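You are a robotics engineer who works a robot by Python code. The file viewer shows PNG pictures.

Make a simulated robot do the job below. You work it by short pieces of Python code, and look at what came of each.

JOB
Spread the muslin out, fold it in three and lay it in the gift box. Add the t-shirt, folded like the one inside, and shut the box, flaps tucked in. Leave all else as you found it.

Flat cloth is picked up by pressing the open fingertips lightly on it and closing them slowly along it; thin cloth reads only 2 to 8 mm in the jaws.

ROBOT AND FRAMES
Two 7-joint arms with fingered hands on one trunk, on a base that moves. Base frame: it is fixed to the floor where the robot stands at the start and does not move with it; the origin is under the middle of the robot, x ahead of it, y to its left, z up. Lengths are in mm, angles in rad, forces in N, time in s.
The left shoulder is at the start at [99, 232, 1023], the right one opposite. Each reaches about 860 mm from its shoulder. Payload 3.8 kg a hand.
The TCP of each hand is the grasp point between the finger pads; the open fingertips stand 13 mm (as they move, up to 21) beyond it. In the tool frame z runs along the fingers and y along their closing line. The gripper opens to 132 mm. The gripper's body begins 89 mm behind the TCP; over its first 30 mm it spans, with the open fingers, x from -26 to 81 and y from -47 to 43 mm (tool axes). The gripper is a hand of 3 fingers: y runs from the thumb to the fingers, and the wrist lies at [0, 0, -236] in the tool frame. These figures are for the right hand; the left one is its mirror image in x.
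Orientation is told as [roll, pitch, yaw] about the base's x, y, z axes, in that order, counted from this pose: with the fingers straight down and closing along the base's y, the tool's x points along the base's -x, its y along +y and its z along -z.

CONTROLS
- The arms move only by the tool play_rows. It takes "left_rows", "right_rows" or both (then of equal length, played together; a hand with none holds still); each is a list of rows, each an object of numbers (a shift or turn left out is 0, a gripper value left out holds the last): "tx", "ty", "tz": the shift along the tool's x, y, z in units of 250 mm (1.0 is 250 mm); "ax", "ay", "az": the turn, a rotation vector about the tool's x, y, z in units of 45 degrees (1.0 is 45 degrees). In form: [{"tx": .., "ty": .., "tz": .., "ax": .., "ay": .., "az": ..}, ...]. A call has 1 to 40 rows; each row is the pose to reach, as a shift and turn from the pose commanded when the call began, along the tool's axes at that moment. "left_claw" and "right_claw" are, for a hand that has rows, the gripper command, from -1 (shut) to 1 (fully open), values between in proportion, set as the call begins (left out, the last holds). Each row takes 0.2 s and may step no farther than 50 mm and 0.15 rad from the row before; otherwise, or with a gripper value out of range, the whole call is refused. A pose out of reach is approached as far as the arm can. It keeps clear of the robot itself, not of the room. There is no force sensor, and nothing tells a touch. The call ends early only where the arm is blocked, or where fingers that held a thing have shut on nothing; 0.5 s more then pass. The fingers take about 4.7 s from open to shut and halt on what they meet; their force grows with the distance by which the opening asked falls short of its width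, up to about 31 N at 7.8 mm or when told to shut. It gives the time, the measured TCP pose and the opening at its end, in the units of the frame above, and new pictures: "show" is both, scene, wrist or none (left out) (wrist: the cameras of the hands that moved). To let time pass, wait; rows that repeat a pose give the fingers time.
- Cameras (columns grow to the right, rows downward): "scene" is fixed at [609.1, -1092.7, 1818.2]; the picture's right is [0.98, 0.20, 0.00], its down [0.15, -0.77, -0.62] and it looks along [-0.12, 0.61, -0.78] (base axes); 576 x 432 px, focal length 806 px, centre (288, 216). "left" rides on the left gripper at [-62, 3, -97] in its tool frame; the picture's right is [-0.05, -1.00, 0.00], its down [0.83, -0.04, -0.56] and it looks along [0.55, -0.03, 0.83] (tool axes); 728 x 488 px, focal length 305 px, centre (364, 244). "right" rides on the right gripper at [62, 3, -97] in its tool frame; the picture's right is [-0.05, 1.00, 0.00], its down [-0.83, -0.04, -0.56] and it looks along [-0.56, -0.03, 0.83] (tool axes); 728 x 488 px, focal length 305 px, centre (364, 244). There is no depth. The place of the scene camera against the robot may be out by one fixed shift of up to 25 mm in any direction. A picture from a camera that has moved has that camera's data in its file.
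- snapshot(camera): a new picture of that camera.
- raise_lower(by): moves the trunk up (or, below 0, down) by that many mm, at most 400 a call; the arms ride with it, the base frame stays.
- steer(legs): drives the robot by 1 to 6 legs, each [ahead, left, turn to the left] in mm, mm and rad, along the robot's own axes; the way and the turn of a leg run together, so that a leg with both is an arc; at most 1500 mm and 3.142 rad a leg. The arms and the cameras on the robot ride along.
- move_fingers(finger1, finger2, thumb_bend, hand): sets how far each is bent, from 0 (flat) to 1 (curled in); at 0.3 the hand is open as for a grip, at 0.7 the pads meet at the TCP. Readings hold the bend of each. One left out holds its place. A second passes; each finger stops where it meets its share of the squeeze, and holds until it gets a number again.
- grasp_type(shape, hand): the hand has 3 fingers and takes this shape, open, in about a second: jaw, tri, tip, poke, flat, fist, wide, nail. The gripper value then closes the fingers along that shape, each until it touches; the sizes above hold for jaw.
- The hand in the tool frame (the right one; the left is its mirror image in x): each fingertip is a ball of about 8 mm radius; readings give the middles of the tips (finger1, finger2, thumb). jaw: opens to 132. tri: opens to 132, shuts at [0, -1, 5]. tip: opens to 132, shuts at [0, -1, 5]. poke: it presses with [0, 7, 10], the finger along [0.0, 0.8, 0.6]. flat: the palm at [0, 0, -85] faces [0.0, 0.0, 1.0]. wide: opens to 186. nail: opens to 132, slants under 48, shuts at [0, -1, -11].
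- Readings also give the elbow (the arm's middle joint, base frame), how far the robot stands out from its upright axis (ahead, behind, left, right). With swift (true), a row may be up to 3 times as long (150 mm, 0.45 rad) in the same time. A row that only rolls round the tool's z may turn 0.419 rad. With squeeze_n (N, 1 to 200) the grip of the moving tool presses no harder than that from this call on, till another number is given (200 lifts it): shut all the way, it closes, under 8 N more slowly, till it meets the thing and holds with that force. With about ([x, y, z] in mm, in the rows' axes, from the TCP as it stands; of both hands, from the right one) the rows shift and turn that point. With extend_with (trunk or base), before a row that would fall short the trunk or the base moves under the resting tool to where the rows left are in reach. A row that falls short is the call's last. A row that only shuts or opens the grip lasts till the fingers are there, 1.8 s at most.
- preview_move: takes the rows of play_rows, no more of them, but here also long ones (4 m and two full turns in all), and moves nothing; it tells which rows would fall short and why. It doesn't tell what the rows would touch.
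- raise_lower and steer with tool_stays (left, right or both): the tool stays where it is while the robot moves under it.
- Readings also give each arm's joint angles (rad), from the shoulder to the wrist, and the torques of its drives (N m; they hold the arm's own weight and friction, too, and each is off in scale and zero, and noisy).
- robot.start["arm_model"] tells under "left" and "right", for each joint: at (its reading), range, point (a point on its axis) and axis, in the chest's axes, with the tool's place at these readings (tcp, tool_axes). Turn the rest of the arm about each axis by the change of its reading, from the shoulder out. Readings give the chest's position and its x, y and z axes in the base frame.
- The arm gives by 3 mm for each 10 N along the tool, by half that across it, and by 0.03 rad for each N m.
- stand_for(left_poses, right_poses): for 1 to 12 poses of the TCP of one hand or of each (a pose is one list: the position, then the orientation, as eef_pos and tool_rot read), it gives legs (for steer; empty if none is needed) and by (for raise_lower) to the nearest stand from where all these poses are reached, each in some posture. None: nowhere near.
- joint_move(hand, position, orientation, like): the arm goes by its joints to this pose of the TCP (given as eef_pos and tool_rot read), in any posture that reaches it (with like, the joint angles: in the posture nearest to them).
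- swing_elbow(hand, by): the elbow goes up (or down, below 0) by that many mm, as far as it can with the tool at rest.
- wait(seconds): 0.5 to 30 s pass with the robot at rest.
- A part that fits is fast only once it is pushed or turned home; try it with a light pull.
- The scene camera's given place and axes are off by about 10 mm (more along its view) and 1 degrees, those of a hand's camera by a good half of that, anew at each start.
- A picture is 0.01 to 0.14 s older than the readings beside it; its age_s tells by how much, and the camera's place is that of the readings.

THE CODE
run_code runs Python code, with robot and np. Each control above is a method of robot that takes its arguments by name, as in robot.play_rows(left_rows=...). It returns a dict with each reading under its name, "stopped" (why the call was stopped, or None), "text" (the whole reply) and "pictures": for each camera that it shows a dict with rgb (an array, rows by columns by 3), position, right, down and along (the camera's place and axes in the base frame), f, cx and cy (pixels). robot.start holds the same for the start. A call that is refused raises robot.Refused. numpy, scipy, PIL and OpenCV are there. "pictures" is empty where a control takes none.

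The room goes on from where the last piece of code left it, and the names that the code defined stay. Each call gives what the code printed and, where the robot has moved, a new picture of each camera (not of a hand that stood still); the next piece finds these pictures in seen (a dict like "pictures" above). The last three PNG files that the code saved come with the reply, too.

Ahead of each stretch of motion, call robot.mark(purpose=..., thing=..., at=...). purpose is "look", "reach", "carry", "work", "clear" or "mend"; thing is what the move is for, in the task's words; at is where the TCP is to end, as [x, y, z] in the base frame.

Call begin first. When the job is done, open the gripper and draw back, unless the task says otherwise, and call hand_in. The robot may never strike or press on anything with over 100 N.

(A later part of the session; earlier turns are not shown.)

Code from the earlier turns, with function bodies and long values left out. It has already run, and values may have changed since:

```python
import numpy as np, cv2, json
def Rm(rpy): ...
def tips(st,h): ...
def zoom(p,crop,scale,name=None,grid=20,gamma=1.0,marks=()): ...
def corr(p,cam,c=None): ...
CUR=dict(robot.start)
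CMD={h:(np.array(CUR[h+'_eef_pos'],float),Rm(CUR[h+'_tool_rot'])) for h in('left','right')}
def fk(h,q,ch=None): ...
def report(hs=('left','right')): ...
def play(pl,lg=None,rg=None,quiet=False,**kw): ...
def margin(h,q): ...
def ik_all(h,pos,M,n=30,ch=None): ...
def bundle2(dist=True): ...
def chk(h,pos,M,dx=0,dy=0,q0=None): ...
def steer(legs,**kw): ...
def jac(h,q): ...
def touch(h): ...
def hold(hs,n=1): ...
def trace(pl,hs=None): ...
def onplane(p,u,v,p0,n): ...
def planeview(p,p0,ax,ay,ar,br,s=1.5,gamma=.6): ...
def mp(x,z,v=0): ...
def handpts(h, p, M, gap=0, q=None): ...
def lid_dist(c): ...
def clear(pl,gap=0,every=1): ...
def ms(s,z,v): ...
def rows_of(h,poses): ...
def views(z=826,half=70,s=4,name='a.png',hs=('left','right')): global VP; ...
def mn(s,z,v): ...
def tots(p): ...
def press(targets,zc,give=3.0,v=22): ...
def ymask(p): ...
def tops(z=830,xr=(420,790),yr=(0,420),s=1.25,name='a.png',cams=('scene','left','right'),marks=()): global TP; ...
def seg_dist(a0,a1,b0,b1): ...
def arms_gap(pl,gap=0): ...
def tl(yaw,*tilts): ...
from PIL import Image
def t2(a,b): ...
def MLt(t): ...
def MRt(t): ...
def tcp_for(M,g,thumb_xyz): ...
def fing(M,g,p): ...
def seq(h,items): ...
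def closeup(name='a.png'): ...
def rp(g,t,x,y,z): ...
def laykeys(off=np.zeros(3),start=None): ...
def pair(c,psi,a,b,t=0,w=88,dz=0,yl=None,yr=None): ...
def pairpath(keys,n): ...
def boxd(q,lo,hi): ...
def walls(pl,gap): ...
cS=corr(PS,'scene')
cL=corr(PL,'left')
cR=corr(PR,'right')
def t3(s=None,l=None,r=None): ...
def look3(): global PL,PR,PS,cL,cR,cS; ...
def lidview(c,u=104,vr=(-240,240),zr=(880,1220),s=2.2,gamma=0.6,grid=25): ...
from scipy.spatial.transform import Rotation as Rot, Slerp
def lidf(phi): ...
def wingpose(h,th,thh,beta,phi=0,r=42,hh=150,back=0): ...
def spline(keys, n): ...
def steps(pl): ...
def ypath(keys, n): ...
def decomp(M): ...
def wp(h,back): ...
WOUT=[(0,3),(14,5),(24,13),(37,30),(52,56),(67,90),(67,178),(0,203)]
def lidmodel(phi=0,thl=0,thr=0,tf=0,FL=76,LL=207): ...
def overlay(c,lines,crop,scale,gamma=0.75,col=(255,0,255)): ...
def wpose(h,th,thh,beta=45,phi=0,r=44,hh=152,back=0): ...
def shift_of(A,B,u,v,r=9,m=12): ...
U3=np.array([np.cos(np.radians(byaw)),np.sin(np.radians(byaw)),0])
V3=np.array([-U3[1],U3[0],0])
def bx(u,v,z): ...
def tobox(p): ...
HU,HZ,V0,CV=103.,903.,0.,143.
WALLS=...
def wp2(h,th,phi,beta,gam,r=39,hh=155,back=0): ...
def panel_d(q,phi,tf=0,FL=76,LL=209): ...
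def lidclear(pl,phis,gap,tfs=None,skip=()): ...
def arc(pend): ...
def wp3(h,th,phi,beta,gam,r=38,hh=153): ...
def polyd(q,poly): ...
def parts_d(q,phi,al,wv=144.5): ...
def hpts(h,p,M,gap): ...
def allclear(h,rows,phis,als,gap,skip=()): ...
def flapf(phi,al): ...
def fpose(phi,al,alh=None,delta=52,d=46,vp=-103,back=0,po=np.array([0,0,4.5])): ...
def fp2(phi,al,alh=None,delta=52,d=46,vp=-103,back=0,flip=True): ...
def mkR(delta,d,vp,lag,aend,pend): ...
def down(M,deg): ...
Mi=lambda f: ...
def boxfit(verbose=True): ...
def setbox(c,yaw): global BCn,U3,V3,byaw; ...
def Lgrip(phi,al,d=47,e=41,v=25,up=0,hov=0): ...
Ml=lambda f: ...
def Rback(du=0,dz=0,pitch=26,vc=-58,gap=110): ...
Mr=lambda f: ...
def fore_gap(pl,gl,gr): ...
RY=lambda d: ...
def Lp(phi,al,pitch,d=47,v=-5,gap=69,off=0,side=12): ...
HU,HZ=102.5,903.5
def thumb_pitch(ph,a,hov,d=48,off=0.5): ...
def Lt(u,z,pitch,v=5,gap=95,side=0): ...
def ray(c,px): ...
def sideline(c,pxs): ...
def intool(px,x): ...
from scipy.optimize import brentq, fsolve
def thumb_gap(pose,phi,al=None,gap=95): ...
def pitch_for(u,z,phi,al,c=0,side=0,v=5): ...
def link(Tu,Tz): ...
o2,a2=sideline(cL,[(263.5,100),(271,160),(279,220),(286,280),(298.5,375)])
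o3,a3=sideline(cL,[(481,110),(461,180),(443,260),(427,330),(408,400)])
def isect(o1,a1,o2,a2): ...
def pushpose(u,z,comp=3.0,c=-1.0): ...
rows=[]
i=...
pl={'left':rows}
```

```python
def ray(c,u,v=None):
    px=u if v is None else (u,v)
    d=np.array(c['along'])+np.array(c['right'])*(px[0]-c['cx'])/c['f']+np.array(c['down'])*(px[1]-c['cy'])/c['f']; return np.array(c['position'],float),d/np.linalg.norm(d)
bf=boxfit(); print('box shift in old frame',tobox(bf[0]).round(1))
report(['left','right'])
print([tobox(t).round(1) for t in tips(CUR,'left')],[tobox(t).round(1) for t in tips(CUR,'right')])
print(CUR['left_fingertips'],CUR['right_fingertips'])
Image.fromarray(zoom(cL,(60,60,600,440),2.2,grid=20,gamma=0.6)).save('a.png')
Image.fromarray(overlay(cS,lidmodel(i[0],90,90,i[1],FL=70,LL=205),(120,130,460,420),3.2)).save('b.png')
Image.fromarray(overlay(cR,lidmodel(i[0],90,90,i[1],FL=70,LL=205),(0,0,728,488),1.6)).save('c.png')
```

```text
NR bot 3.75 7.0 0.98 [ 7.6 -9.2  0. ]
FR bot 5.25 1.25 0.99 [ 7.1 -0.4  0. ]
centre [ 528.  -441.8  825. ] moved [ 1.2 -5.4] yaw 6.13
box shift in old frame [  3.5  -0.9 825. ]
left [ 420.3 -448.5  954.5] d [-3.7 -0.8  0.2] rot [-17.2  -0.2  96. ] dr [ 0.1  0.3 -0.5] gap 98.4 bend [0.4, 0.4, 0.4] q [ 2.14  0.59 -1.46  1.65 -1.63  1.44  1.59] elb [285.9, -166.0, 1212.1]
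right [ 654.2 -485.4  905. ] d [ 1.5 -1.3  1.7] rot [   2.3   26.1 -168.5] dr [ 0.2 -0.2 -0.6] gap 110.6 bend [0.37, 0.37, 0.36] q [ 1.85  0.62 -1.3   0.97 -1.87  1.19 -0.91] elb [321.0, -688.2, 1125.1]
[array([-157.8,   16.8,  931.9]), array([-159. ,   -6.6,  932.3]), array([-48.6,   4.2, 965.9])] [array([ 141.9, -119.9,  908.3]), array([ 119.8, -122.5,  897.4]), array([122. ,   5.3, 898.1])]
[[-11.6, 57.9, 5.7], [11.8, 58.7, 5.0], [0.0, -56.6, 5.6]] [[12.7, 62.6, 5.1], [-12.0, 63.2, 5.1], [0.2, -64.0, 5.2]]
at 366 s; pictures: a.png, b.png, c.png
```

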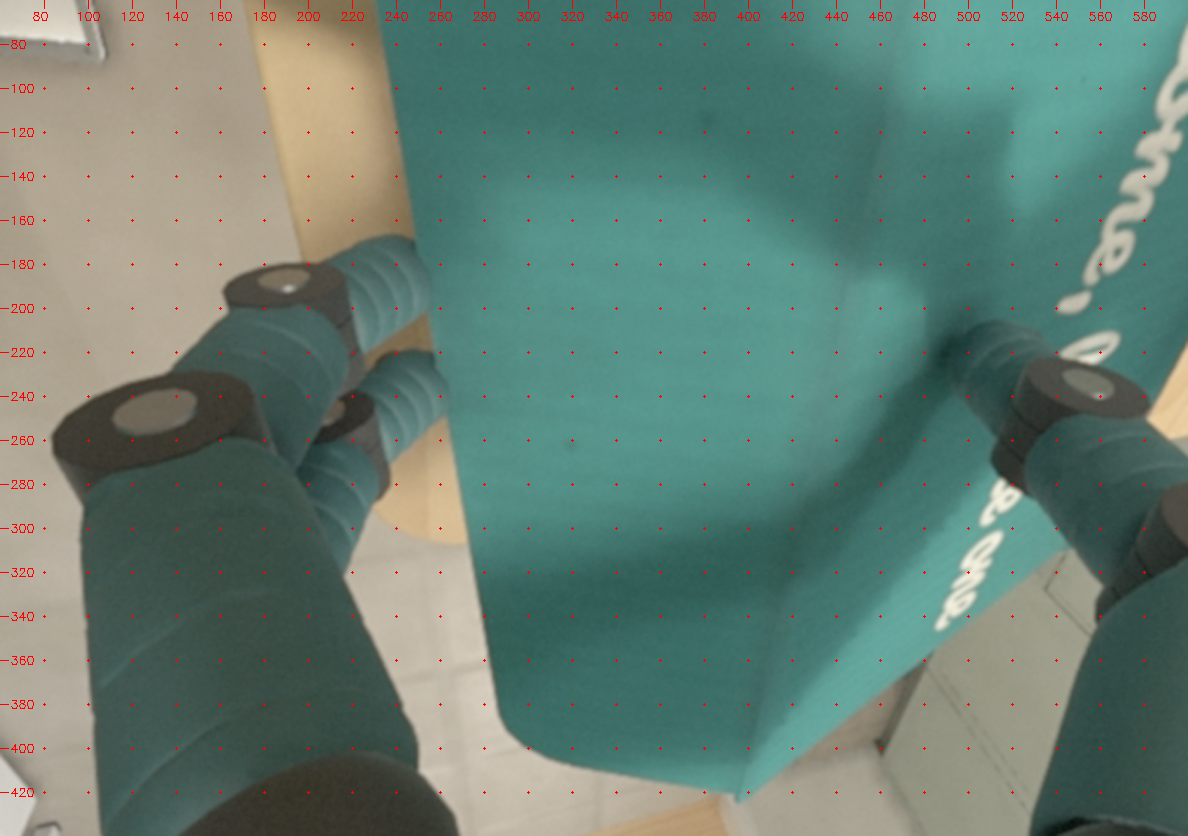

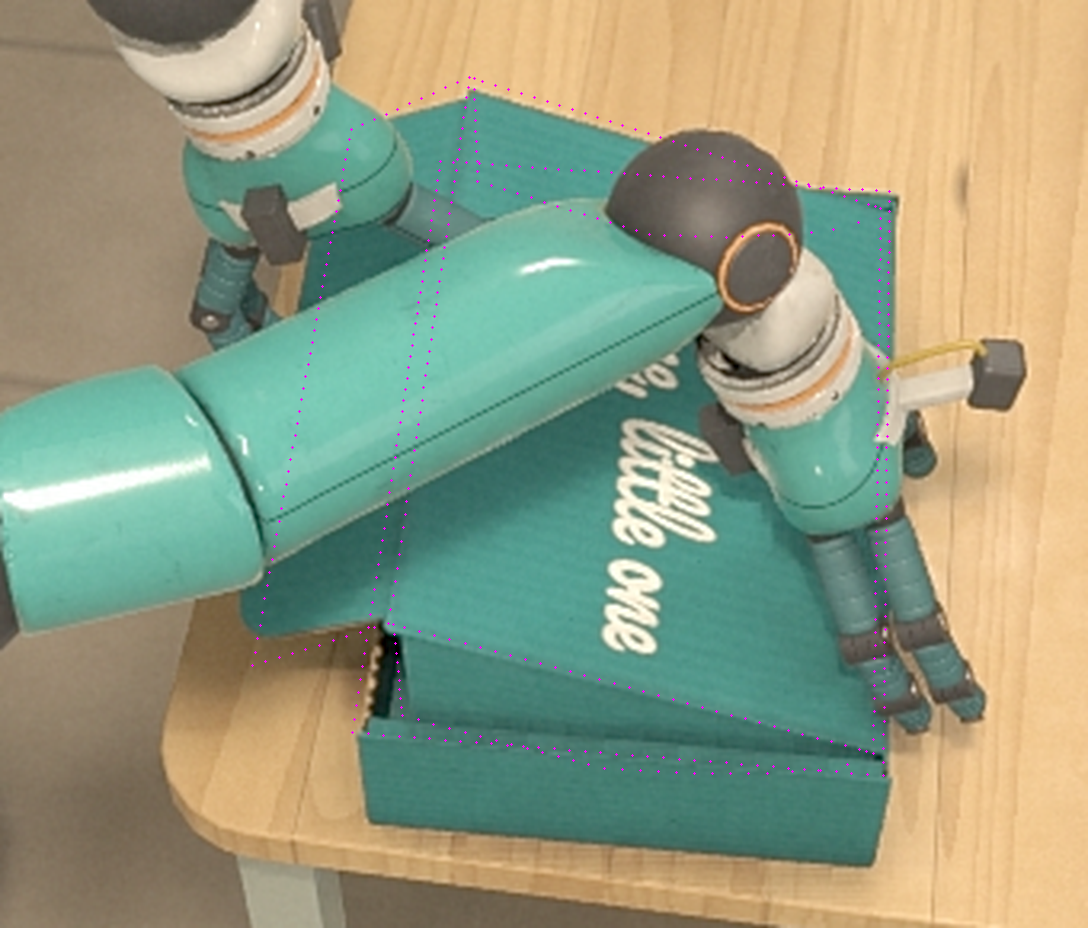

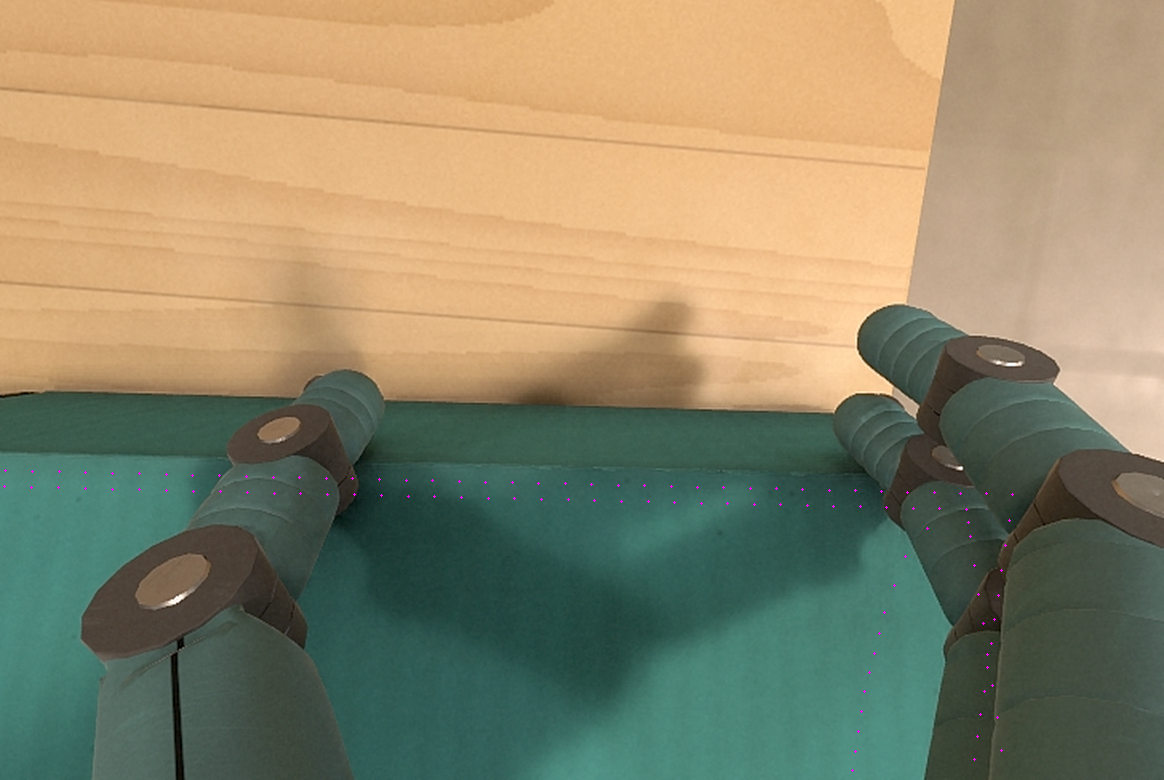

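```python
setbox(*bf)
print([tobox(t).round(1) for t in tips(CUR,'left')])
o2,a2=sideline(cL,[(238,100),(248.5,160),(258.5,220),(268.5,280),(286,375)]); print(o2,a2)
o3,a3=sideline(cL,[(465,100),(448,180),(429,260),(412,340),(395,420)]); print('crease',a3)
def fitlid(c,edge,crease):
    o,ae=sideline(c,edge); _,ac=sideline(c,crease)
    def f(x):
        C,ff,g=flapf(*x); H,N=lidf(x[0]); T=tobox(C+70*ff-1.5*g); Cb=tobox(C-0.9*(g+N))
        return [np.degrees(np.arctan2(T[2]-o[2],T[0]-o[0]))-np.median(ae),np.degrees(np.arctan2(Cb[2]-o[2],Cb[0]-o[0]))-np.median(ac)]
    x=fsolve(f,[70,50]); C,ff,g=flapf(*x); print('phi,al',x.round(1),'T',tobox(C+70*ff-1.5*g).round(1),'C',tobox(C).round(1)); return x
fitlid(cL,[(238,100),(248.5,160),(258.5,220),(268.5,280),(286,375)],[(465,100),(448,180),(429,260),(412,340),(395,420)])
for phi in (70,71,72):
    al=brentq(lambda al:np.degrees(np.arctan2(*((tobox(flapf(phi,al)[0]+70*flapf(phi,al)[1]-1.5*flapf(phi,al)[2])-o2)[[2,0]])))-np.median(a2),20,80)
    C,ff,g=flapf(phi,al); print(phi,round(al,1),tobox(C+70*ff-1.5*g).round(1),'thumb gap',round(float(-(tips(CUR,'left')[2]-bx(HU,V0,HZ))@lidf(phi)[1]-9.5),1))
print({k:v for k,v in CUR.items() if 'torq' in k})
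```

```text
[array([-161.4,   16.6,  931.9]), array([-162.4,   -6.8,  932.3]), array([-52.1,   4.7, 965.9])]
[-148.5   65.7 1051.9] [-92.8  -92.84 -92.98 -93.16 -93.13]
crease [-55.26 -55.4  -56.02 -56.4  -57.  ]
phi,al [71.9 46.6] T [-154.6    0.   935.1] C [-92.4  -0.  967.2]
70 45.3 [-154.1    0.   945.1] thumb gap -3.7
71 46.1 [-154.3   -0.   939.7] thumb gap -0.8
72 46.7 [-154.6    0.   934.6] thumb gap 2.1
{'left_joint torques': [14.87, 4.87, 4.37, -4.47, -2.13, -0.11, 0.28], 'right_joint torques': [12.46, 3.39, 4.49, 0.71, 0.48, 0.47, -0.28]}
at 366 s; pictures: none, as the robot has not moved
```

```python
def pushpose(u,z,comp,c,dz=4.5):
    phi,al=link(u+7.3-comp,z+dz); pt=pitch_for(u,z,phi,al,c); return Lt(u,z,pt,5,95,0),np.round((phi,al,pt),1)
rows=[]
for u,z,comp,c in [(-151,931.5,6.5,1),(-145,929.5,6,1.5),(-138,927,5.5,2),(-130,924,5,2),(-122,921,4.5,2),(-115,918.5,4,2),(-109,917,4,2)]:
    p,i=pushpose(u,z,comp,c); rows.append(p); print(u,z,i)
pl={'left':rows}; steps(pl); fore_gap({'left':rows,'right':[CMD['right']]*len(rows)},95,110)
robot.mark(purpose='work',thing='fold the box lid front flap inward',at=[float(x) for x in rows[-1][0]])
play(pl)
look3(); bf=boxfit(); print('box shift',tobox(bf[0]).round(1)); setbox(*bf)
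print([tobox(t).round(1) for t in tips(CUR,'left')],[tobox(t).round(1) for t in tips(CUR,'right')])
Image.fromarray(zoom(cL,(60,0,600,460),2.0,grid=20,gamma=0.55)).save('a.png')
Image.fromarray(overlay(cS,lidmodel(i[0],90,90,i[1],FL=70,LL=205),(120,130,460,420),3.2)).save('b.png')
```

```text
-151 931.5 [70.3 52.4 18.3]
-145 929.5 [68.9 60.6 21.2]
-138 927 [67.7 69.1 23.7]
-130 924 [66.7 77.8 25.4]
-122 921 [66.1 85.8 26.2]
-115 918.5 [65.8 92.6 26.3]
-109 917 [65.6 97.7 25.8]
left max step 7.9 0.049
arm gap (44, 6, 12, 18) 30
left [ 463.1 -444.3  949.2] d [-3.7 -1.   3.8] rot [-26.8  -0.1  95.8] dr [ 0.2 -1.  -0.3] gap 97.8 bend [0.41, 0.4, 0.4] q [ 2.14  0.58 -1.52  1.64 -1.81  1.39  1.62] elb [287.0, -168.9, 1208.0]
NR bot 3.75 6.75 0.98 [ 7.5 -8.8  0. ]
FR bot 5.0 1.5 0.99 [ 6.8 -0.8  0. ]
centre [ 528.4 -441.7  825. ] moved [ 1.6 -5.3] yaw 5.92
box shift [  0.3   0.  825. ]
[array([-113.7,   15.8,  919.4]), array([-113.5,   -8.1,  918.4]), array([ -9.9,   4. , 974. ])] [array([ 139.3, -118.1,  908.2]), array([ 117.2, -120.7,  897.3]), array([117.2,   7.1, 899.4])]
at 368 s; pictures: scene, left, a.png, b.png
```

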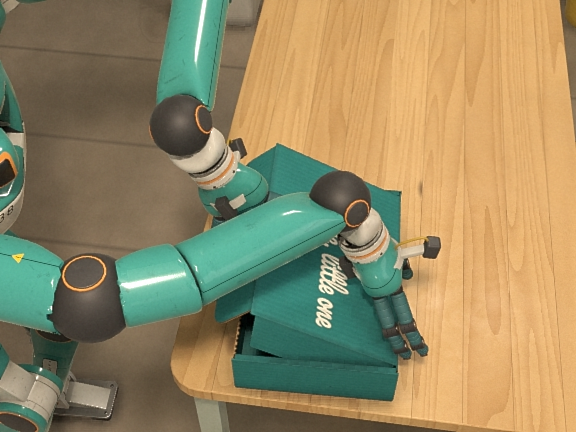

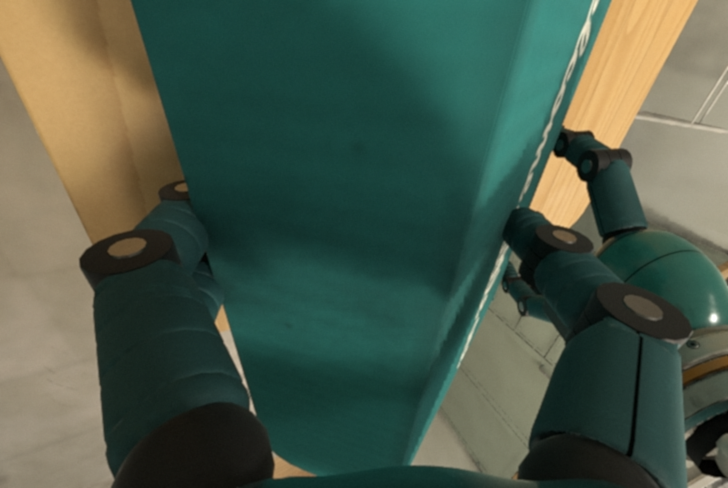

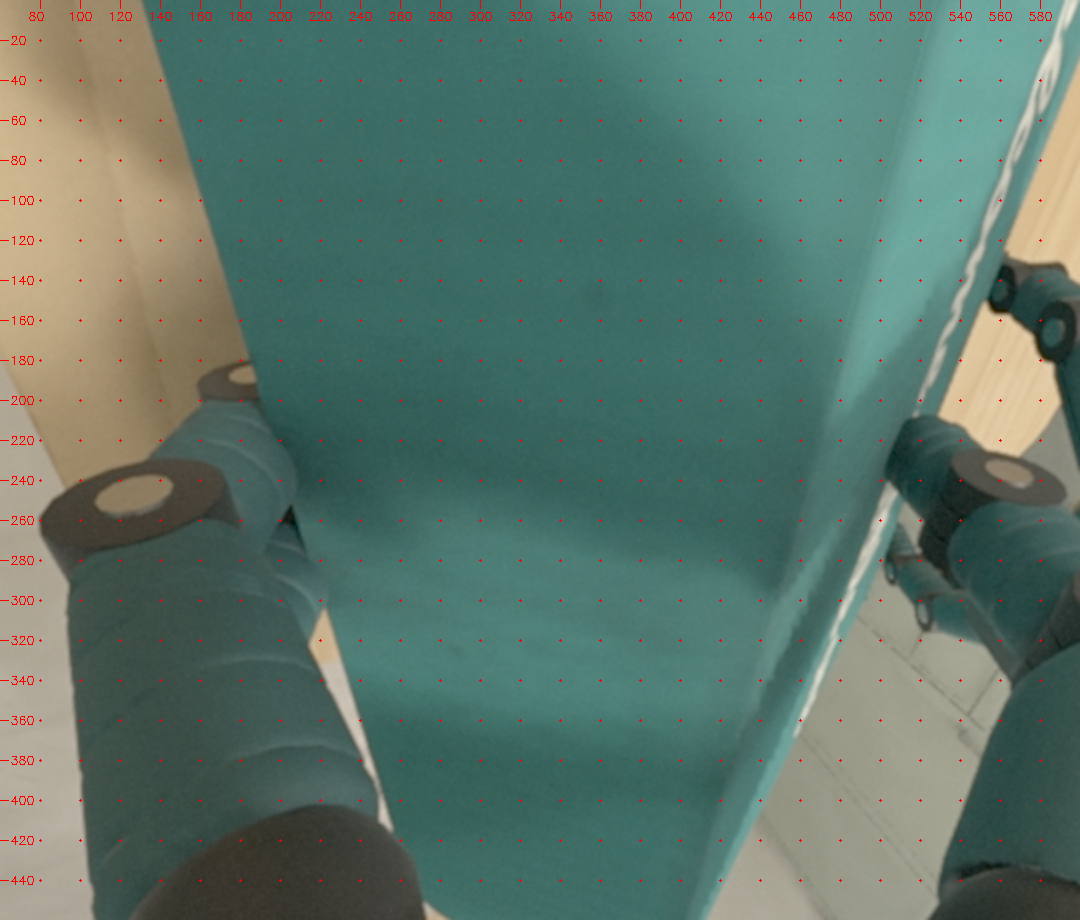

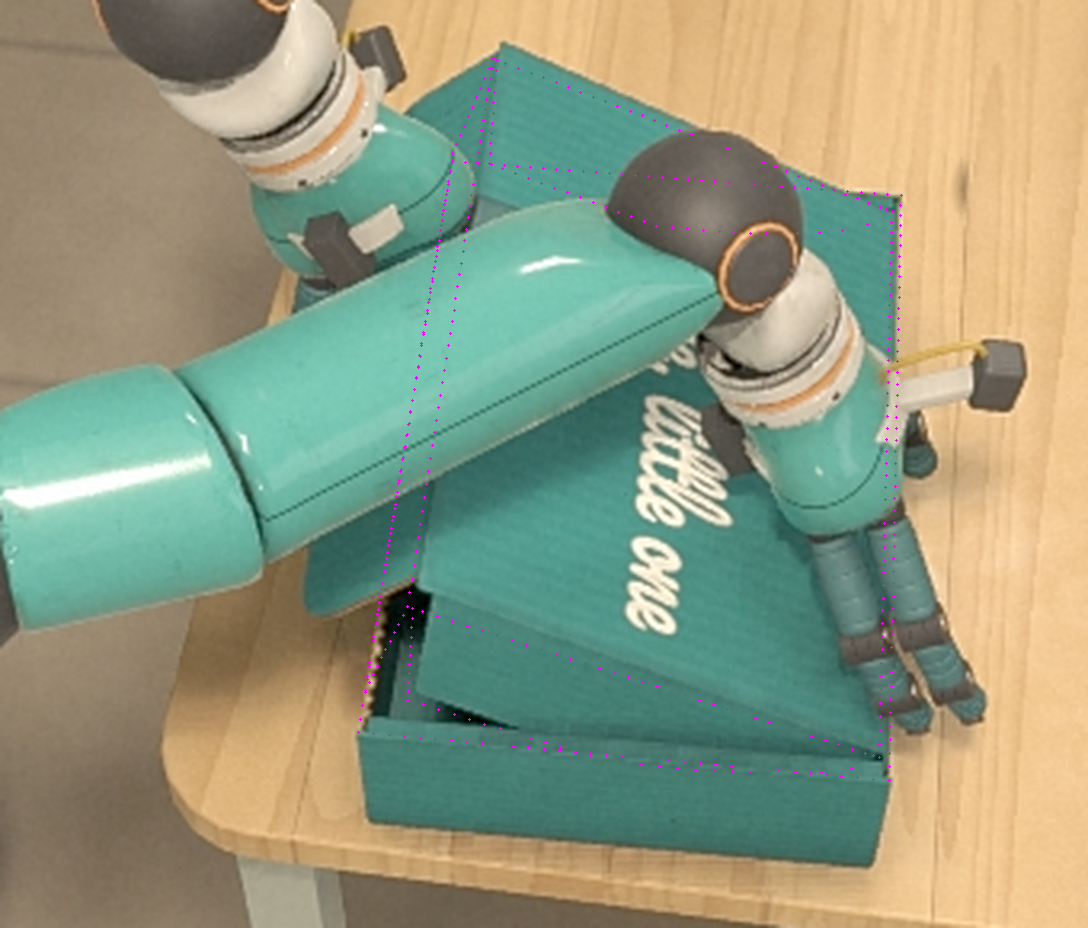

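```python
look3()
x=fitlid(cL,[(137,20),(160,100),(184,180),(223,305),(249,390)],[(524,20),(500,100),(478,180),(455,270),(420,400)])
o2,a2=sideline(cL,[(137,20),(160,100),(184,180),(223,305),(249,390)]); print(o2,a2)
for phi in (62,63,64,65):
    al=brentq(lambda al:np.degrees(np.arctan2(*((tobox(flapf(phi,al)[0]+70*flapf(phi,al)[1]-1.5*flapf(phi,al)[2])-o2)[[2,0]])))-np.median(a2),30,110)
    C,ff,g=flapf(phi,al); T=C+70*ff-1.5*g
    p=np.array(CUR['left_eef_pos']);M=Rm(CUR['left_tool_rot'])
    print(phi,round(al,1),tobox(T).round(1),'tool',(M.T@(T-p)).round(1),'thumb gap',round(float(-(tips(CUR,'left')[2]-bx(HU,V0,HZ))@lidf(phi)[1]-9.5),1))
print(CUR['left_fingertips'],CUR['left_joint torques'],CUR['right_joint torques'],CUR['time'] if 'time' in CUR else '')
Image.fromarray(overlay(cS,lidmodel(x[0],90,90,x[1],FL=70,LL=205),(120,130,460,420),3.2)).save('b.png')
```

```text
phi,al [61.8 74.7] T [-127.5   -0.   950.7] C [ -78.1   -0.  1000.4]
[-121.3   65.2 1038.2] [-93.7  -93.9  -94.03 -94.04 -94.18]
62 74.8 [-127.5    0.   949.8] tool [  4.3  55.4 -28.6] thumb gap -0.0
63 75.3 [-127.8    0.   945.3] tool [  4.3  57.7 -24.8] thumb gap 2.3
64 75.7 [-128.2    0.   940.9] tool [  4.3  59.9 -21. ] thumb gap 4.6
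65 76.1 [-128.5    0.   936.6] tool [  4.3  62.1 -17.3] thumb gap 6.9
[[-11.5, 56.8, 4.7], [12.4, 57.0, 5.7], [0.0, -60.5, 2.8]] [12.59, 4.95, 2.64, -4.22, -1.32, -0.35, 0.34] [12.52, 2.42, 4.36, 1.1, 0.78, 0.76, -0.37]
at 368 s; pictures: b.png
```

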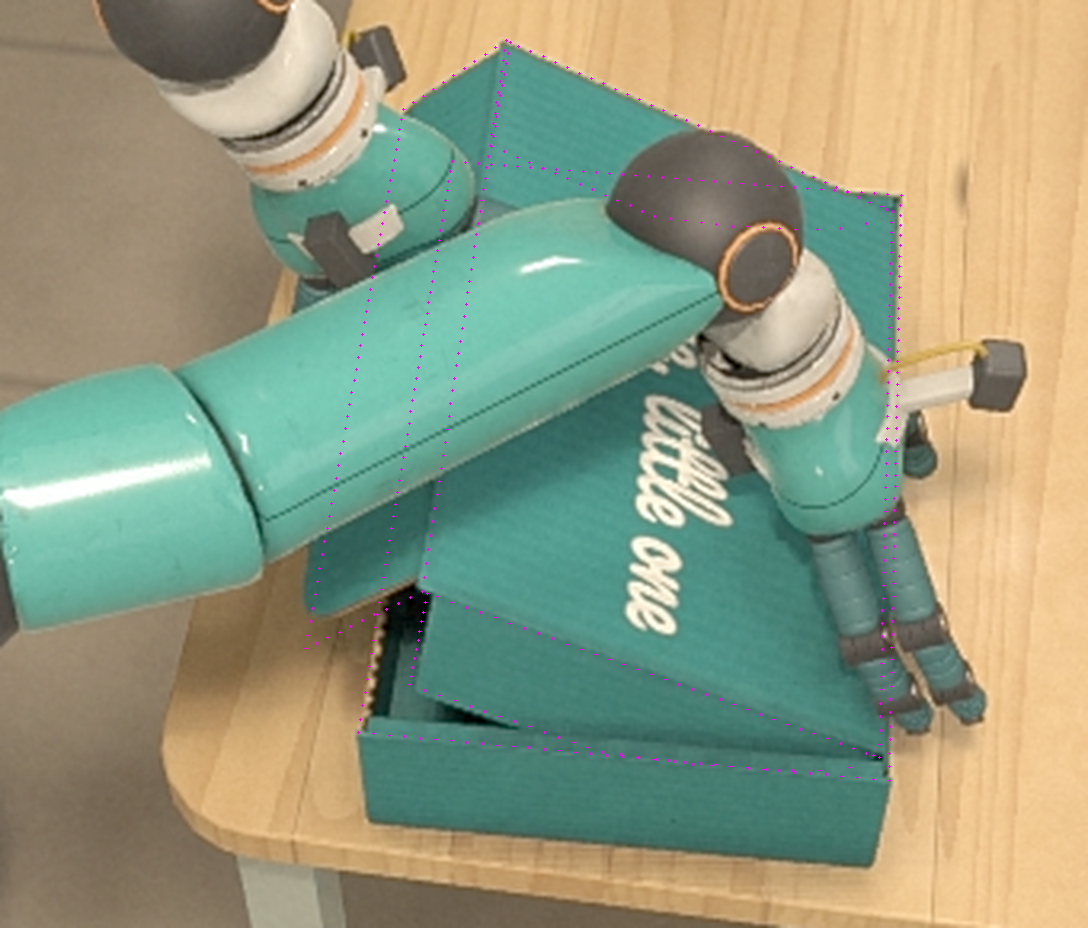

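```python
st=robot.start
print(st['left_finger_gap'],st['left_fingertips'],list(st['pictures'].keys()))
c0L=corr(st['pictures']['left'],'left')
Image.fromarray(zoom(c0L,(0,120,728,420),1.65,grid=20,gamma=0.7)).save('a.png')
```

```text
131.8 [[-12.3, 73.4, 5.3], [12.6, 74.8, 5.6], [0.3, -75.1, 3.7]] ['scene', 'right', 'left']
at 368 s; pictures: a.png
```

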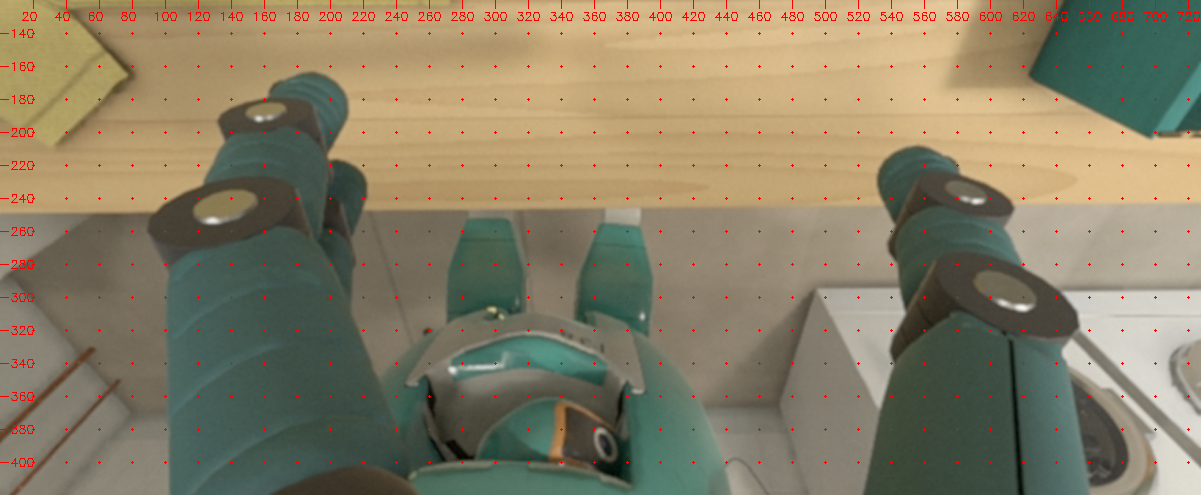

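```python
def intool2(c,stt,px,x):
    p=np.array(stt['left_eef_pos']);M=Rm(stt['left_tool_rot'])
    o,d=ray(c,px); o=M.T@(o-p); d=M.T@d; return (o+d*(x-o[0])/d[0]).round(1)
for x in (-20,-21,-22):
    print(x,'132:',intool2(c0L,st,(163,190),x),intool2(c0L,st,(137,248),x-1),'  95:',intool2(cL,CUR,(189,190),x),intool2(cL,CUR,(130,250),x-1))
print('ball132',intool2(c0L,st,(187,186),-12.3))
for x in (-9,-10,-11):
    print('thumb',x,'132:',intool2(c0L,st,(582,238),x),intool2(c0L,st,(606,299),x-1),' 95:',intool2(cL,CUR,(553,238),x),intool2(cL,CUR,(637,308),x-1))
```

```text
-20 132: [-20.   69.1 -16.8] [-21.   57.5 -49.1]   95: [-20.   61.3 -17.8] [-21.   58.4 -50.8]
-21 132: [-21.   67.6 -18.9] [-22.   56.3 -50.4]   95: [-21.  60. -20.] [-22.   57.2 -52.1]
-22 132: [-22.   66.2 -21. ] [-23.   55.1 -51.8]   95: [-22.   58.8 -22.1] [-23.   56.  -53.5]
ball132 [-12.3  73.4   3.6]
thumb -9 132: [ -9.  -66.7 -20.3] [-10.  -54.  -50.3]  95: [ -9.  -54.5 -21.8] [-10.  -57.6 -53.7]
thumb -10 132: [-10.  -65.3 -21.9] [-11.  -52.7 -51.4]  95: [-10.  -53.2 -23.4] [-11.  -56.3 -54.7]
thumb -11 132: [-11.  -63.8 -23.5] [-12.  -51.5 -52.4]  95: [-11. -52. -25.] [-12.  -55.  -55.7]
at 368 s; pictures: none, as the robot has not moved
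```

```python
def fing(gap):
    k=(gap-95)/37
    return [(np.array([36,-92.]),12),(np.array([58-k,-51+k]),10),(np.array([61+8*k,-19+k]),8.5),(np.array([gap/2+8,5.]),8)]
def w2(F,p,gap,yz):  # tool (y,z) -> box (u,z), F = fingertip centre
    p=np.radians(p); d=np.array(yz,float)-[gap/2+8,5]
    return np.array(F,float)+d[0]*np.array([-np.cos(p),-np.sin(p)])+d[1]*np.array([np.sin(p),-np.cos(p)])
def segd(q,a,b):
    t=np.clip((q-a)@(b-a)/((b-a)@(b-a)),0,1); return np.linalg.norm(q-a-t*(b-a)),t
def flap2(phi,al):
    a=np.radians(phi);b=np.radians(phi+al); C=np.array([HU-205*np.sin(a),HZ+205*np.cos(a)]); f=np.array([-np.sin(b),np.cos(b)]); n=np.array([np.cos(b),np.sin(b)])
    return C+1.5*n,C+70*f+1.5*n
def fwd(F,p,gap,tdef=2.0):
    t=w2(F,p,gap,(-(gap/2+9.3+tdef),3.8)); d=t-[HU,HZ]; phi=90-np.degrees(np.arctan2(d[1],-d[0])-np.arcsin(9.5/np.linalg.norm(d)))
    G=fing(gap); S=[]
    for (a,ra),(b,rb) in zip(G,G[1:]):
        for s in np.linspace(0,1,25): S.append((w2(F,p,gap,a+(b-a)*s),ra+(rb-ra)*s,(a+(b-a)*s)[1]))
    def dist(al):
        C,T=flap2(phi,al); r=[(segd(q,C,T)[0]-rr,z,segd(q,C,T)[1]) for q,rr,z in S]; return min(r)
    al=150
    while dist(al)[0]>0 and al>10: al-=0.5
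    C,T=flap2(phi,al); _,z,tt=dist(al)
    return dict(phi=round(phi,1),al=al,T=T.round(1),s=round(z),onflap=round(tt*70),elev=round(phi+al-90))
print('now',fwd((-113.6,918.9),26.9,97.8-2,2.5))
def p_for(F,gap,phi,tdef=2.0):
    def g(p):
        t=w2(F,p,gap,(-(gap/2+9.3+tdef),3.8)); d=t-[HU,HZ]; return 90-np.degrees(np.arctan2(d[1],-d[0])-np.arcsin(9.5/np.linalg.norm(d)))-phi
    return brentq(g,-10,50)
for F,gap,phi in [((-117,918),103,62),((-120,917),111,62),((-123,916),120,62),((-117,916),120,62),((-111,916),120,62.5),((-106,916),120,63),((-104,915),120,64.5),((-104,914.5),120,66),((-104,914.5),120,68),((-104,914.5),120,70),((-104,914.5),120,72),((-104,914.5),120,74)]:
    p=p_for(F,gap,phi); print(F,gap,'p %.1f'%p,fwd(F,p,gap))
```

```text
now {'phi': np.float64(62.9), 'al': 84.0, 'T': array([-119.5,  939.1]), 's': -14, 'onflap': 70, 'elev': 57}
(-117, 918) 103 p 26.1 {'phi': np.float64(62.0), 'al': 78.5, 'T': array([-124.2,  946.7]), 's': -25, 'onflap': 70, 'elev': 50}
(-120, 917) 111 p 23.0 {'phi': np.float64(62.0), 'al': 80.0, 'T': array([-122.8,  945.5]), 's': -24, 'onflap': 70, 'elev': 52}
(-123, 916) 120 p 20.0 {'phi': np.float64(62.0), 'al': 81.5, 'T': array([-121.3,  944.4]), 's': -24, 'onflap': 70, 'elev': 54}
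(-117, 916) 120 p 18.3 {'phi': np.float64(62.0), 'al': 88.0, 'T': array([-114.8,  939.9]), 's': -20, 'onflap': 70, 'elev': 60}
(-111, 916) 120 p 16.1 {'phi': np.float64(62.5), 'al': 96.0, 'T': array([-106.4,  933.6]), 's': -12, 'onflap': 70, 'elev': 68}
(-106, 916) 120 p 14.4 {'phi': np.float64(63.0), 'al': 101.5, 'T': array([-100.3,  929.5]), 's': -8, 'onflap': 70, 'elev': 74}
(-104, 915) 120 p 13.2 {'phi': np.float64(64.5), 'al': 104.5, 'T': array([-97.4, 923.3]), 's': -3, 'onflap': 70, 'elev': 79}
(-104, 914.5) 120 p 12.3 {'phi': np.float64(66.0), 'al': 105.5, 'T': array([-96.6, 917.9]), 's': 3, 'onflap': 70, 'elev': 81}
(-104, 914.5) 120 p 10.9 {'phi': np.float64(68.0), 'al': 106.0, 'T': array([-96.4, 910.8]), 's': 5, 'onflap': 67, 'elev': 84}
(-104, 914.5) 120 p 9.6 {'phi': np.float64(70.0), 'al': 146.0, 'T': array([-50.2, 916.1]), 's': -56, 'onflap': 0, 'elev': 126}
(-104, 914.5) 120 p 8.3 {'phi': np.float64(72.0), 'al': 150, 'T': array([-46.7, 913.8]), 's': -46, 'onflap': 0, 'elev': 132}
(-104, 914.5) 120 p 7.1 {'phi': np.float64(74.0), 'al': 150, 'T': array([-47. , 908.6]), 's': -40, 'onflap': 0, 'elev': 134}
at 368 s; pictures: none, as the robot has not moved
```

```python
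def cmdpose(F,gap,phi,bias=(3,-1.2),dp=-0.7):
    p=p_for(F,gap,phi); return Lt(F[0]+bias[0],F[1]+bias[1],p+dp,4.5,gap,0),p
rows=[]
for F,gap,phi in [((-115,918.5),101,62),((-116,918),107,62),((-116,917.5),112,62),((-113,917),112,62.2),((-109.5,916.5),112,62.8),((-106.5,916),112,63.6),((-104.5,915.5),112,64.5)]:
    ps,p=cmdpose(F,gap,phi); rows.append(ps); print(F,gap,'p %.1f'%p,fwd(F,p,gap))
pl={'left':rows}; steps(pl); fore_gap({'left':rows,'right':[CMD['right']]*len(rows)},112,110)
robot.mark(purpose='work',thing='tuck the box lid front flap in',at=[float(x) for x in rows[-1][0]])
play(pl,lg=112)
def state():
    look3(); bf=boxfit(False); print('box shift',tobox(bf[0]).round(1),round(bf[1],2)); setbox(*bf)
    print([tobox(t).round(1) for t in tips(CUR,'left')],[tobox(t).round(1) for t in tips(CUR,'right')],CUR['left_fingertips'])
    Image.fromarray(zoom(cL,(60,0,600,460),2.0,grid=20,gamma=0.55)).save('a.png')
state()
Image.fromarray(overlay(cS,lidmodel(64.5,90,90,103,FL=70,LL=205),(120,130,460,420),3.2)).save('b.png')
```

```text
(-115, 918.5) 101 p 26.3 {'phi': np.float64(62.0), 'al': 80.5, 'T': array([-122.3,  945.1]), 's': -24, 'onflap': 70, 'elev': 52}
(-116, 918) 107 p 23.3 {'phi': np.float64(62.0), 'al': 83.5, 'T': array([-119.4,  942.9]), 's': -21, 'onflap': 70, 'elev': 55}
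(-116, 917.5) 112 p 20.9 {'phi': np.float64(62.0), 'al': 86.0, 'T': array([-116.9,  941.2]), 's': -18, 'onflap': 70, 'elev': 58}
(-113, 917) 112 p 20.0 {'phi': np.float64(62.2), 'al': 90.5, 'T': array([-112.3,  937.6]), 's': -14, 'onflap': 70, 'elev': 63}
(-109.5, 916.5) 112 p 18.5 {'phi': np.float64(62.8), 'al': 96.0, 'T': array([-106.5,  932.5]), 's': -9, 'onflap': 70, 'elev': 69}
(-106.5, 916) 112 p 17.1 {'phi': np.float64(63.6), 'al': 100.0, 'T': array([-102.3,  927.9]), 's': -5, 'onflap': 70, 'elev': 74}
(-104.5, 915.5) 112 p 15.9 {'phi': np.float64(64.5), 'al': 103.5, 'T': array([-98.6, 923.6]), 's': -1, 'onflap': 70, 'elev': 78}
left max step 4.6 0.052
arm gap (18, 6, 18, 23) 30
left [ 485.7 -442.1  943.4] d [-1.4 -0.6  7.7] rot [-18.2   0.1  95.5] dr [ 0.2 -3.  -0.4] gap 115.7 bend [0.34, 0.35, 0.35] q [ 2.1   0.54 -1.48  1.41 -1.66  1.39  1.39] elb [291.0, -178.0, 1194.0]
box shift [  0.   0. 825.] 5.92
[array([-104.3,   16.2,  917.9]), array([-102.8,   -6.8,  918. ]), array([ 24.9,   3.3, 962.2])] [array([ 139.1, -117.9,  908.3]), array([ 117. , -120.6,  897.4]), array([117. ,   7.2, 899.5])] [[-11.8, 66.8, 4.8], [11.2, 65.2, 5.3], [0.3, -69.9, 3.2]]
at 370 s; pictures: scene, left, a.png, b.png
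```

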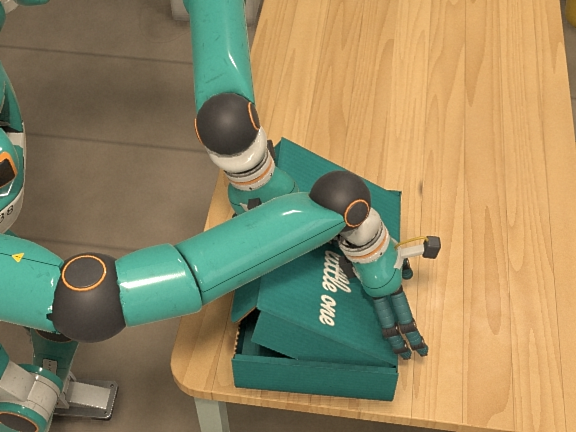

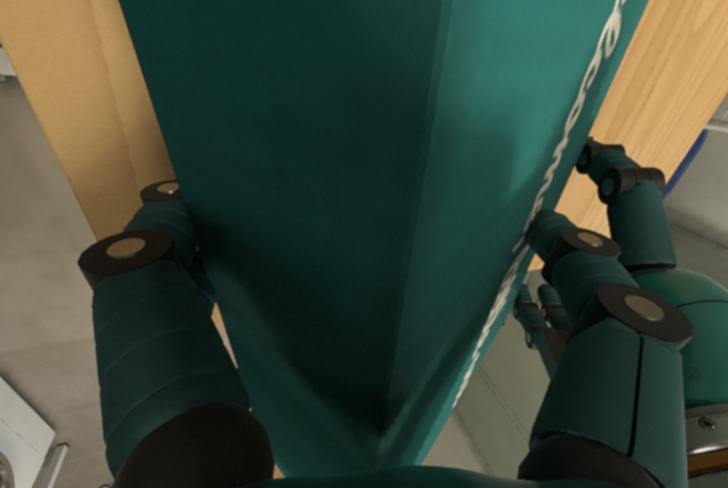

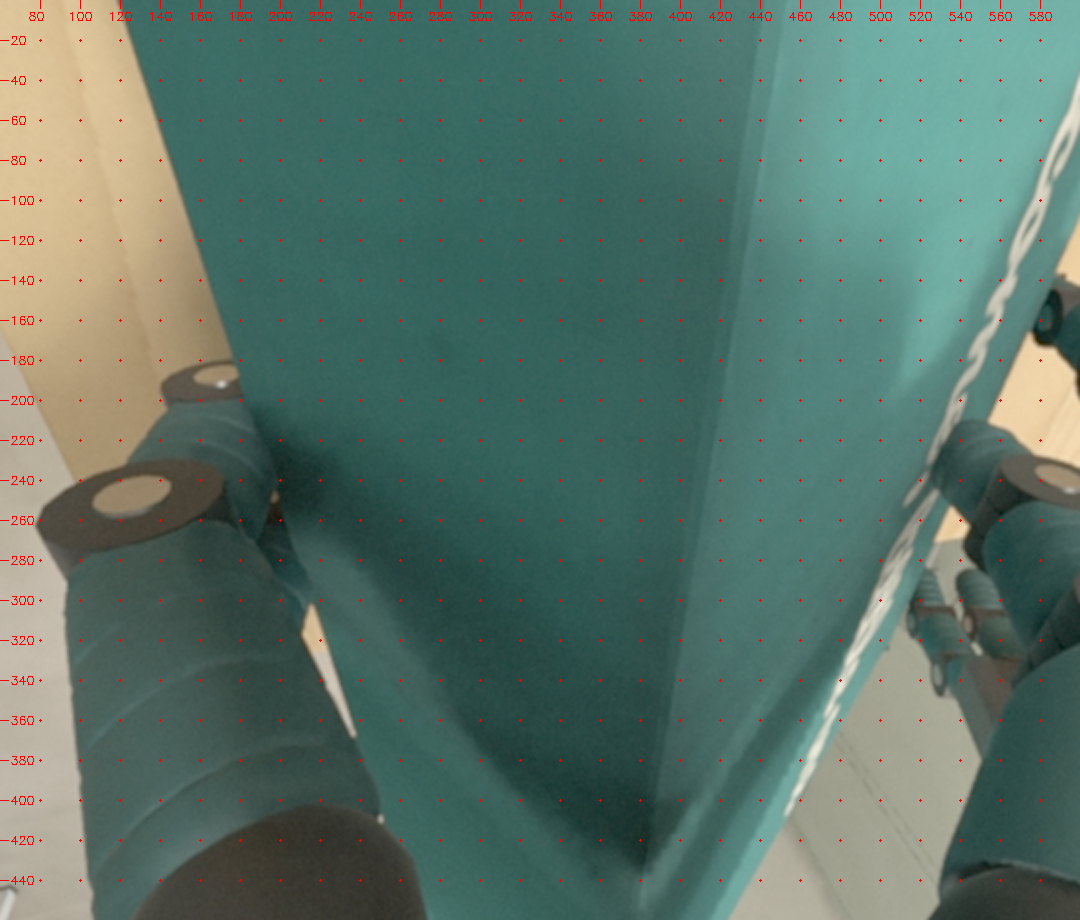

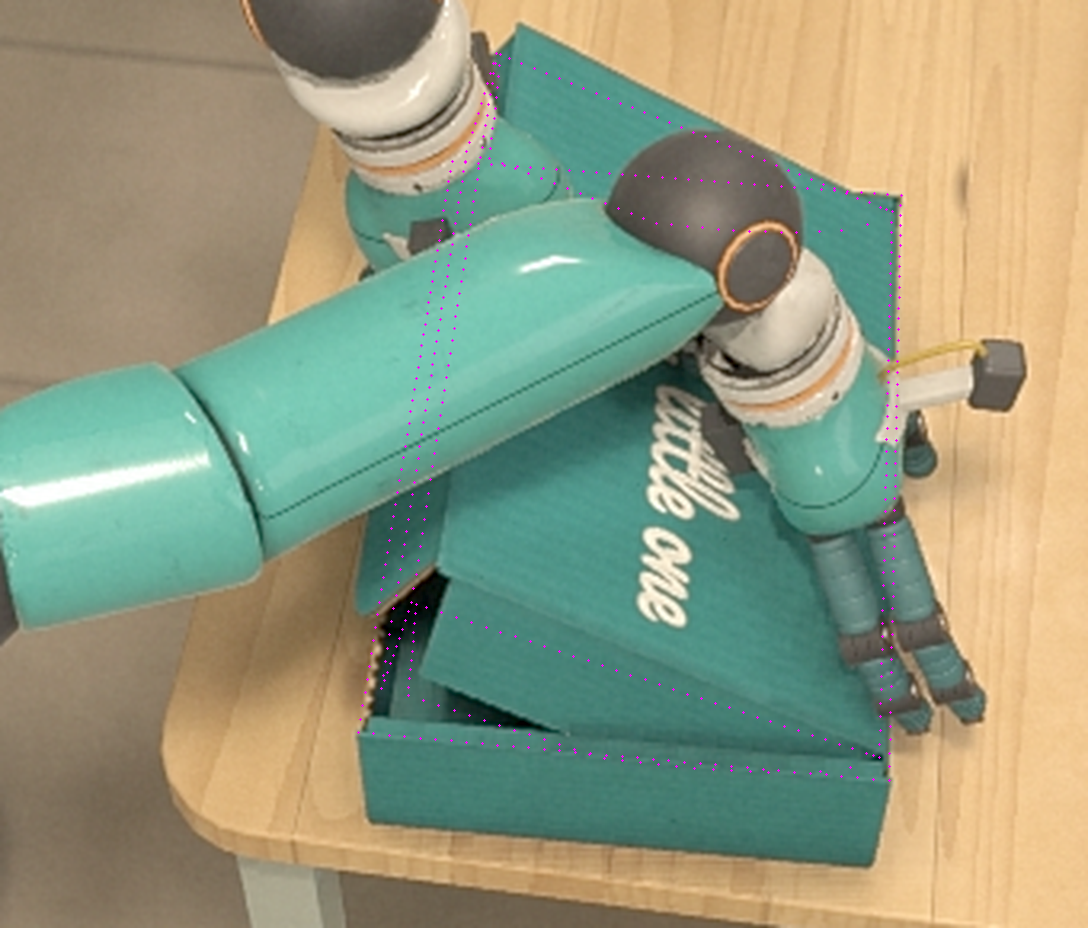

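```python
E=[(124,20),(151,100),(177,180),(216,305),(245,390)]; Cr=[(447,20),(432,100),(419,180),(403,280),(388,400)]
x=fitlid(cL,E,Cr); print(sideline(cL,E),sideline(cL,Cr))
p=np.array(CUR['left_eef_pos']);M=Rm(CUR['left_tool_rot'])
o2,a2=sideline(cL,E)
for phi in (57,58,59,60):
    al=brentq(lambda al:np.degrees(np.arctan2(*((tobox(flapf(phi,al)[0]+70*flapf(phi,al)[1]-1.5*flapf(phi,al)[2])-o2)[[2,0]])))-np.median(a2),30,125)
    C,ff,g=flapf(phi,al); T=C+70*ff-1.5*g
    print(phi,round(al,1),tobox(T).round(1),'tool T',(M.T@(T-p)).round(1),'C',(M.T@(C-p)).round(1),'thumb gap',round(float(-(tips(CUR,'left')[2]-bx(HU,V0,HZ))@lidf(phi)[1]-9.5),1))
# wrench from joint torques against the unloaded reading
print(CUR['left_joint torques'],CUR['right_joint torques'])
Image.fromarray(overlay(cS,lidmodel(x[0],90,90,x[1],FL=70,LL=205),(170,120,430,410),3.8)).save('b.png')
print(WALLS,WOUT)
```

```text
phi,al [57.2 93.5] T [-105.4   -0.   954.2] C [ -69.9   -0.  1014.5]
(array([ -84.4,   65.4, 1039.9]), array([-103.77, -103.72, -103.79, -104.27, -104.23])) (array([ -84.4,   65.4, 1039.9]), array([-59.05, -59.53, -59.77, -60.16, -59.55]))
57 93.5 [-105.2   -0.   955. ] tool T [  4.5  56.  -30.6] C [  4.4   3.1 -76.6] thumb gap -2.5
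58 93.4 [-106.1   -0.   951.4] tool T [  4.5  57.9 -27.4] C [  4.4   5.9 -74.3] thumb gap -0.8
59 93.4 [-107.    -0.   947.8] tool T [  4.5  59.9 -24.3] C [  4.4   8.6 -72. ] thumb gap 0.9
60 93.2 [-107.9   -0.   944.2] tool T [  4.5  61.9 -21.2] C [  4.4  11.3 -69.6] thumb gap 2.6
[9.48, 2.75, 1.03, -2.55, 0.21, -0.64, 0.35] [12.52, 2.86, 4.42, 1.6, 0.9, 0.8, -0.38]
{'front': ((-107, -153, 825), (-103, 153, 904)), 'back': ((103, -153, 825), (107, 153, 904)), 'left': ((-107, 146, 825), (107, 153, 904)), 'right': ((-107, -153, 825), (107, -146, 904))} [(0, 3), (14, 5), (24, 13), (37, 30), (52, 56), (67, 90), (67, 178), (0, 203)]
at 370 s; pictures: b.png
```

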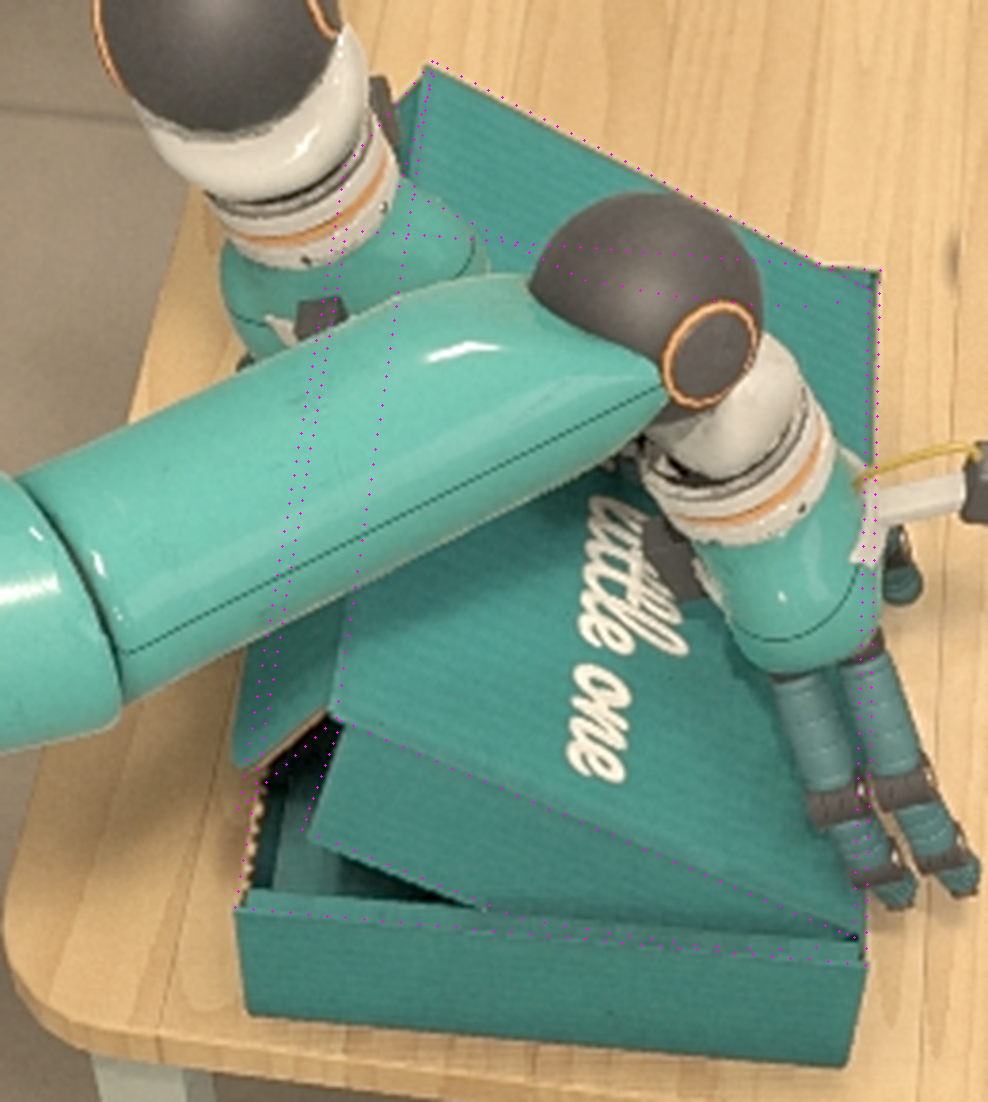

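```python
def jac(h,q):
    p0,M0=fk(h,q)[:2]; J=[]
    for i in range(7):
        d=np.zeros(7);d[i]=1e-4; p,M=fk(h,np.array(q)+d)[:2]
        J.append(np.r_[(p-p0)/1e-4/1000,Rot.from_matrix(M@M0.T).as_rotvec()/1e-4])
    return np.array(J).T
def grav(h,q):
    def E(q):
        p,M,pts=fk(h,q); return 9.81e-3*(2.0*(pts[1][2]+pts[3][2])/2+1.4*(pts[3][2]+pts[5][2])/2+1.2*(p-M[:,2]*150)[2])
    return np.array([(E(np.array(q)+1e-4*np.eye(7)[i])-E(np.array(q)))/1e-4 for i in range(7)])
D=[([2.14,0.59,-1.46,1.65,-1.63,1.44,1.59],[14.87,4.87,4.37,-4.47,-2.13,-0.11,0.28]),([2.14,0.58,-1.52,1.64,-1.81,1.39,1.62],[12.59,4.95,2.64,-4.22,-1.32,-0.35,0.34]),(CUR['left_joint angles'],CUR['left_joint torques'])]
for q,t in D:
    J=jac('left',q); g=grav('left',q); w=-np.linalg.lstsq(J.T,np.array(t)-g,rcond=None)[0]
    print(g.round(1),'force on hand u,v,z',np.round([w[:3]@U3,w[:3]@V3,w[2]],1),'moment (pitch up)',round(-w[3:]@V3,2))
Image.fromarray(zoom(cS,(225,270,405,385),6.5,grid=20,gamma=0.6)).save('a.png')
Image.fromarray(zoom(cS,(250,125,415,230),7,grid=20,gamma=0.7)).save('b.png')
Image.fromarray(zoom(cR,(0,100,728,488),1.65,grid=40,gamma=0.7)).save('c.png')
```

```text
[13.2  4.2  6.4 -1.4 -0.3  0.  -0. ] force on hand u,v,z [-9.6  7.7  1.4] moment (pitch up) -0.36
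[13.5  4.2  6.3 -1.5 -0.5  0.  -0. ] force on hand u,v,z [-9.8  5.   6.2] moment (pitch up) -0.22
[14.4  4.4  6.2 -1.3 -0.3 -0.1 -0. ] force on hand u,v,z [-8.   6.  12.1] moment (pitch up) 0.59
at 370 s; pictures: a.png, b.png, c.png
```

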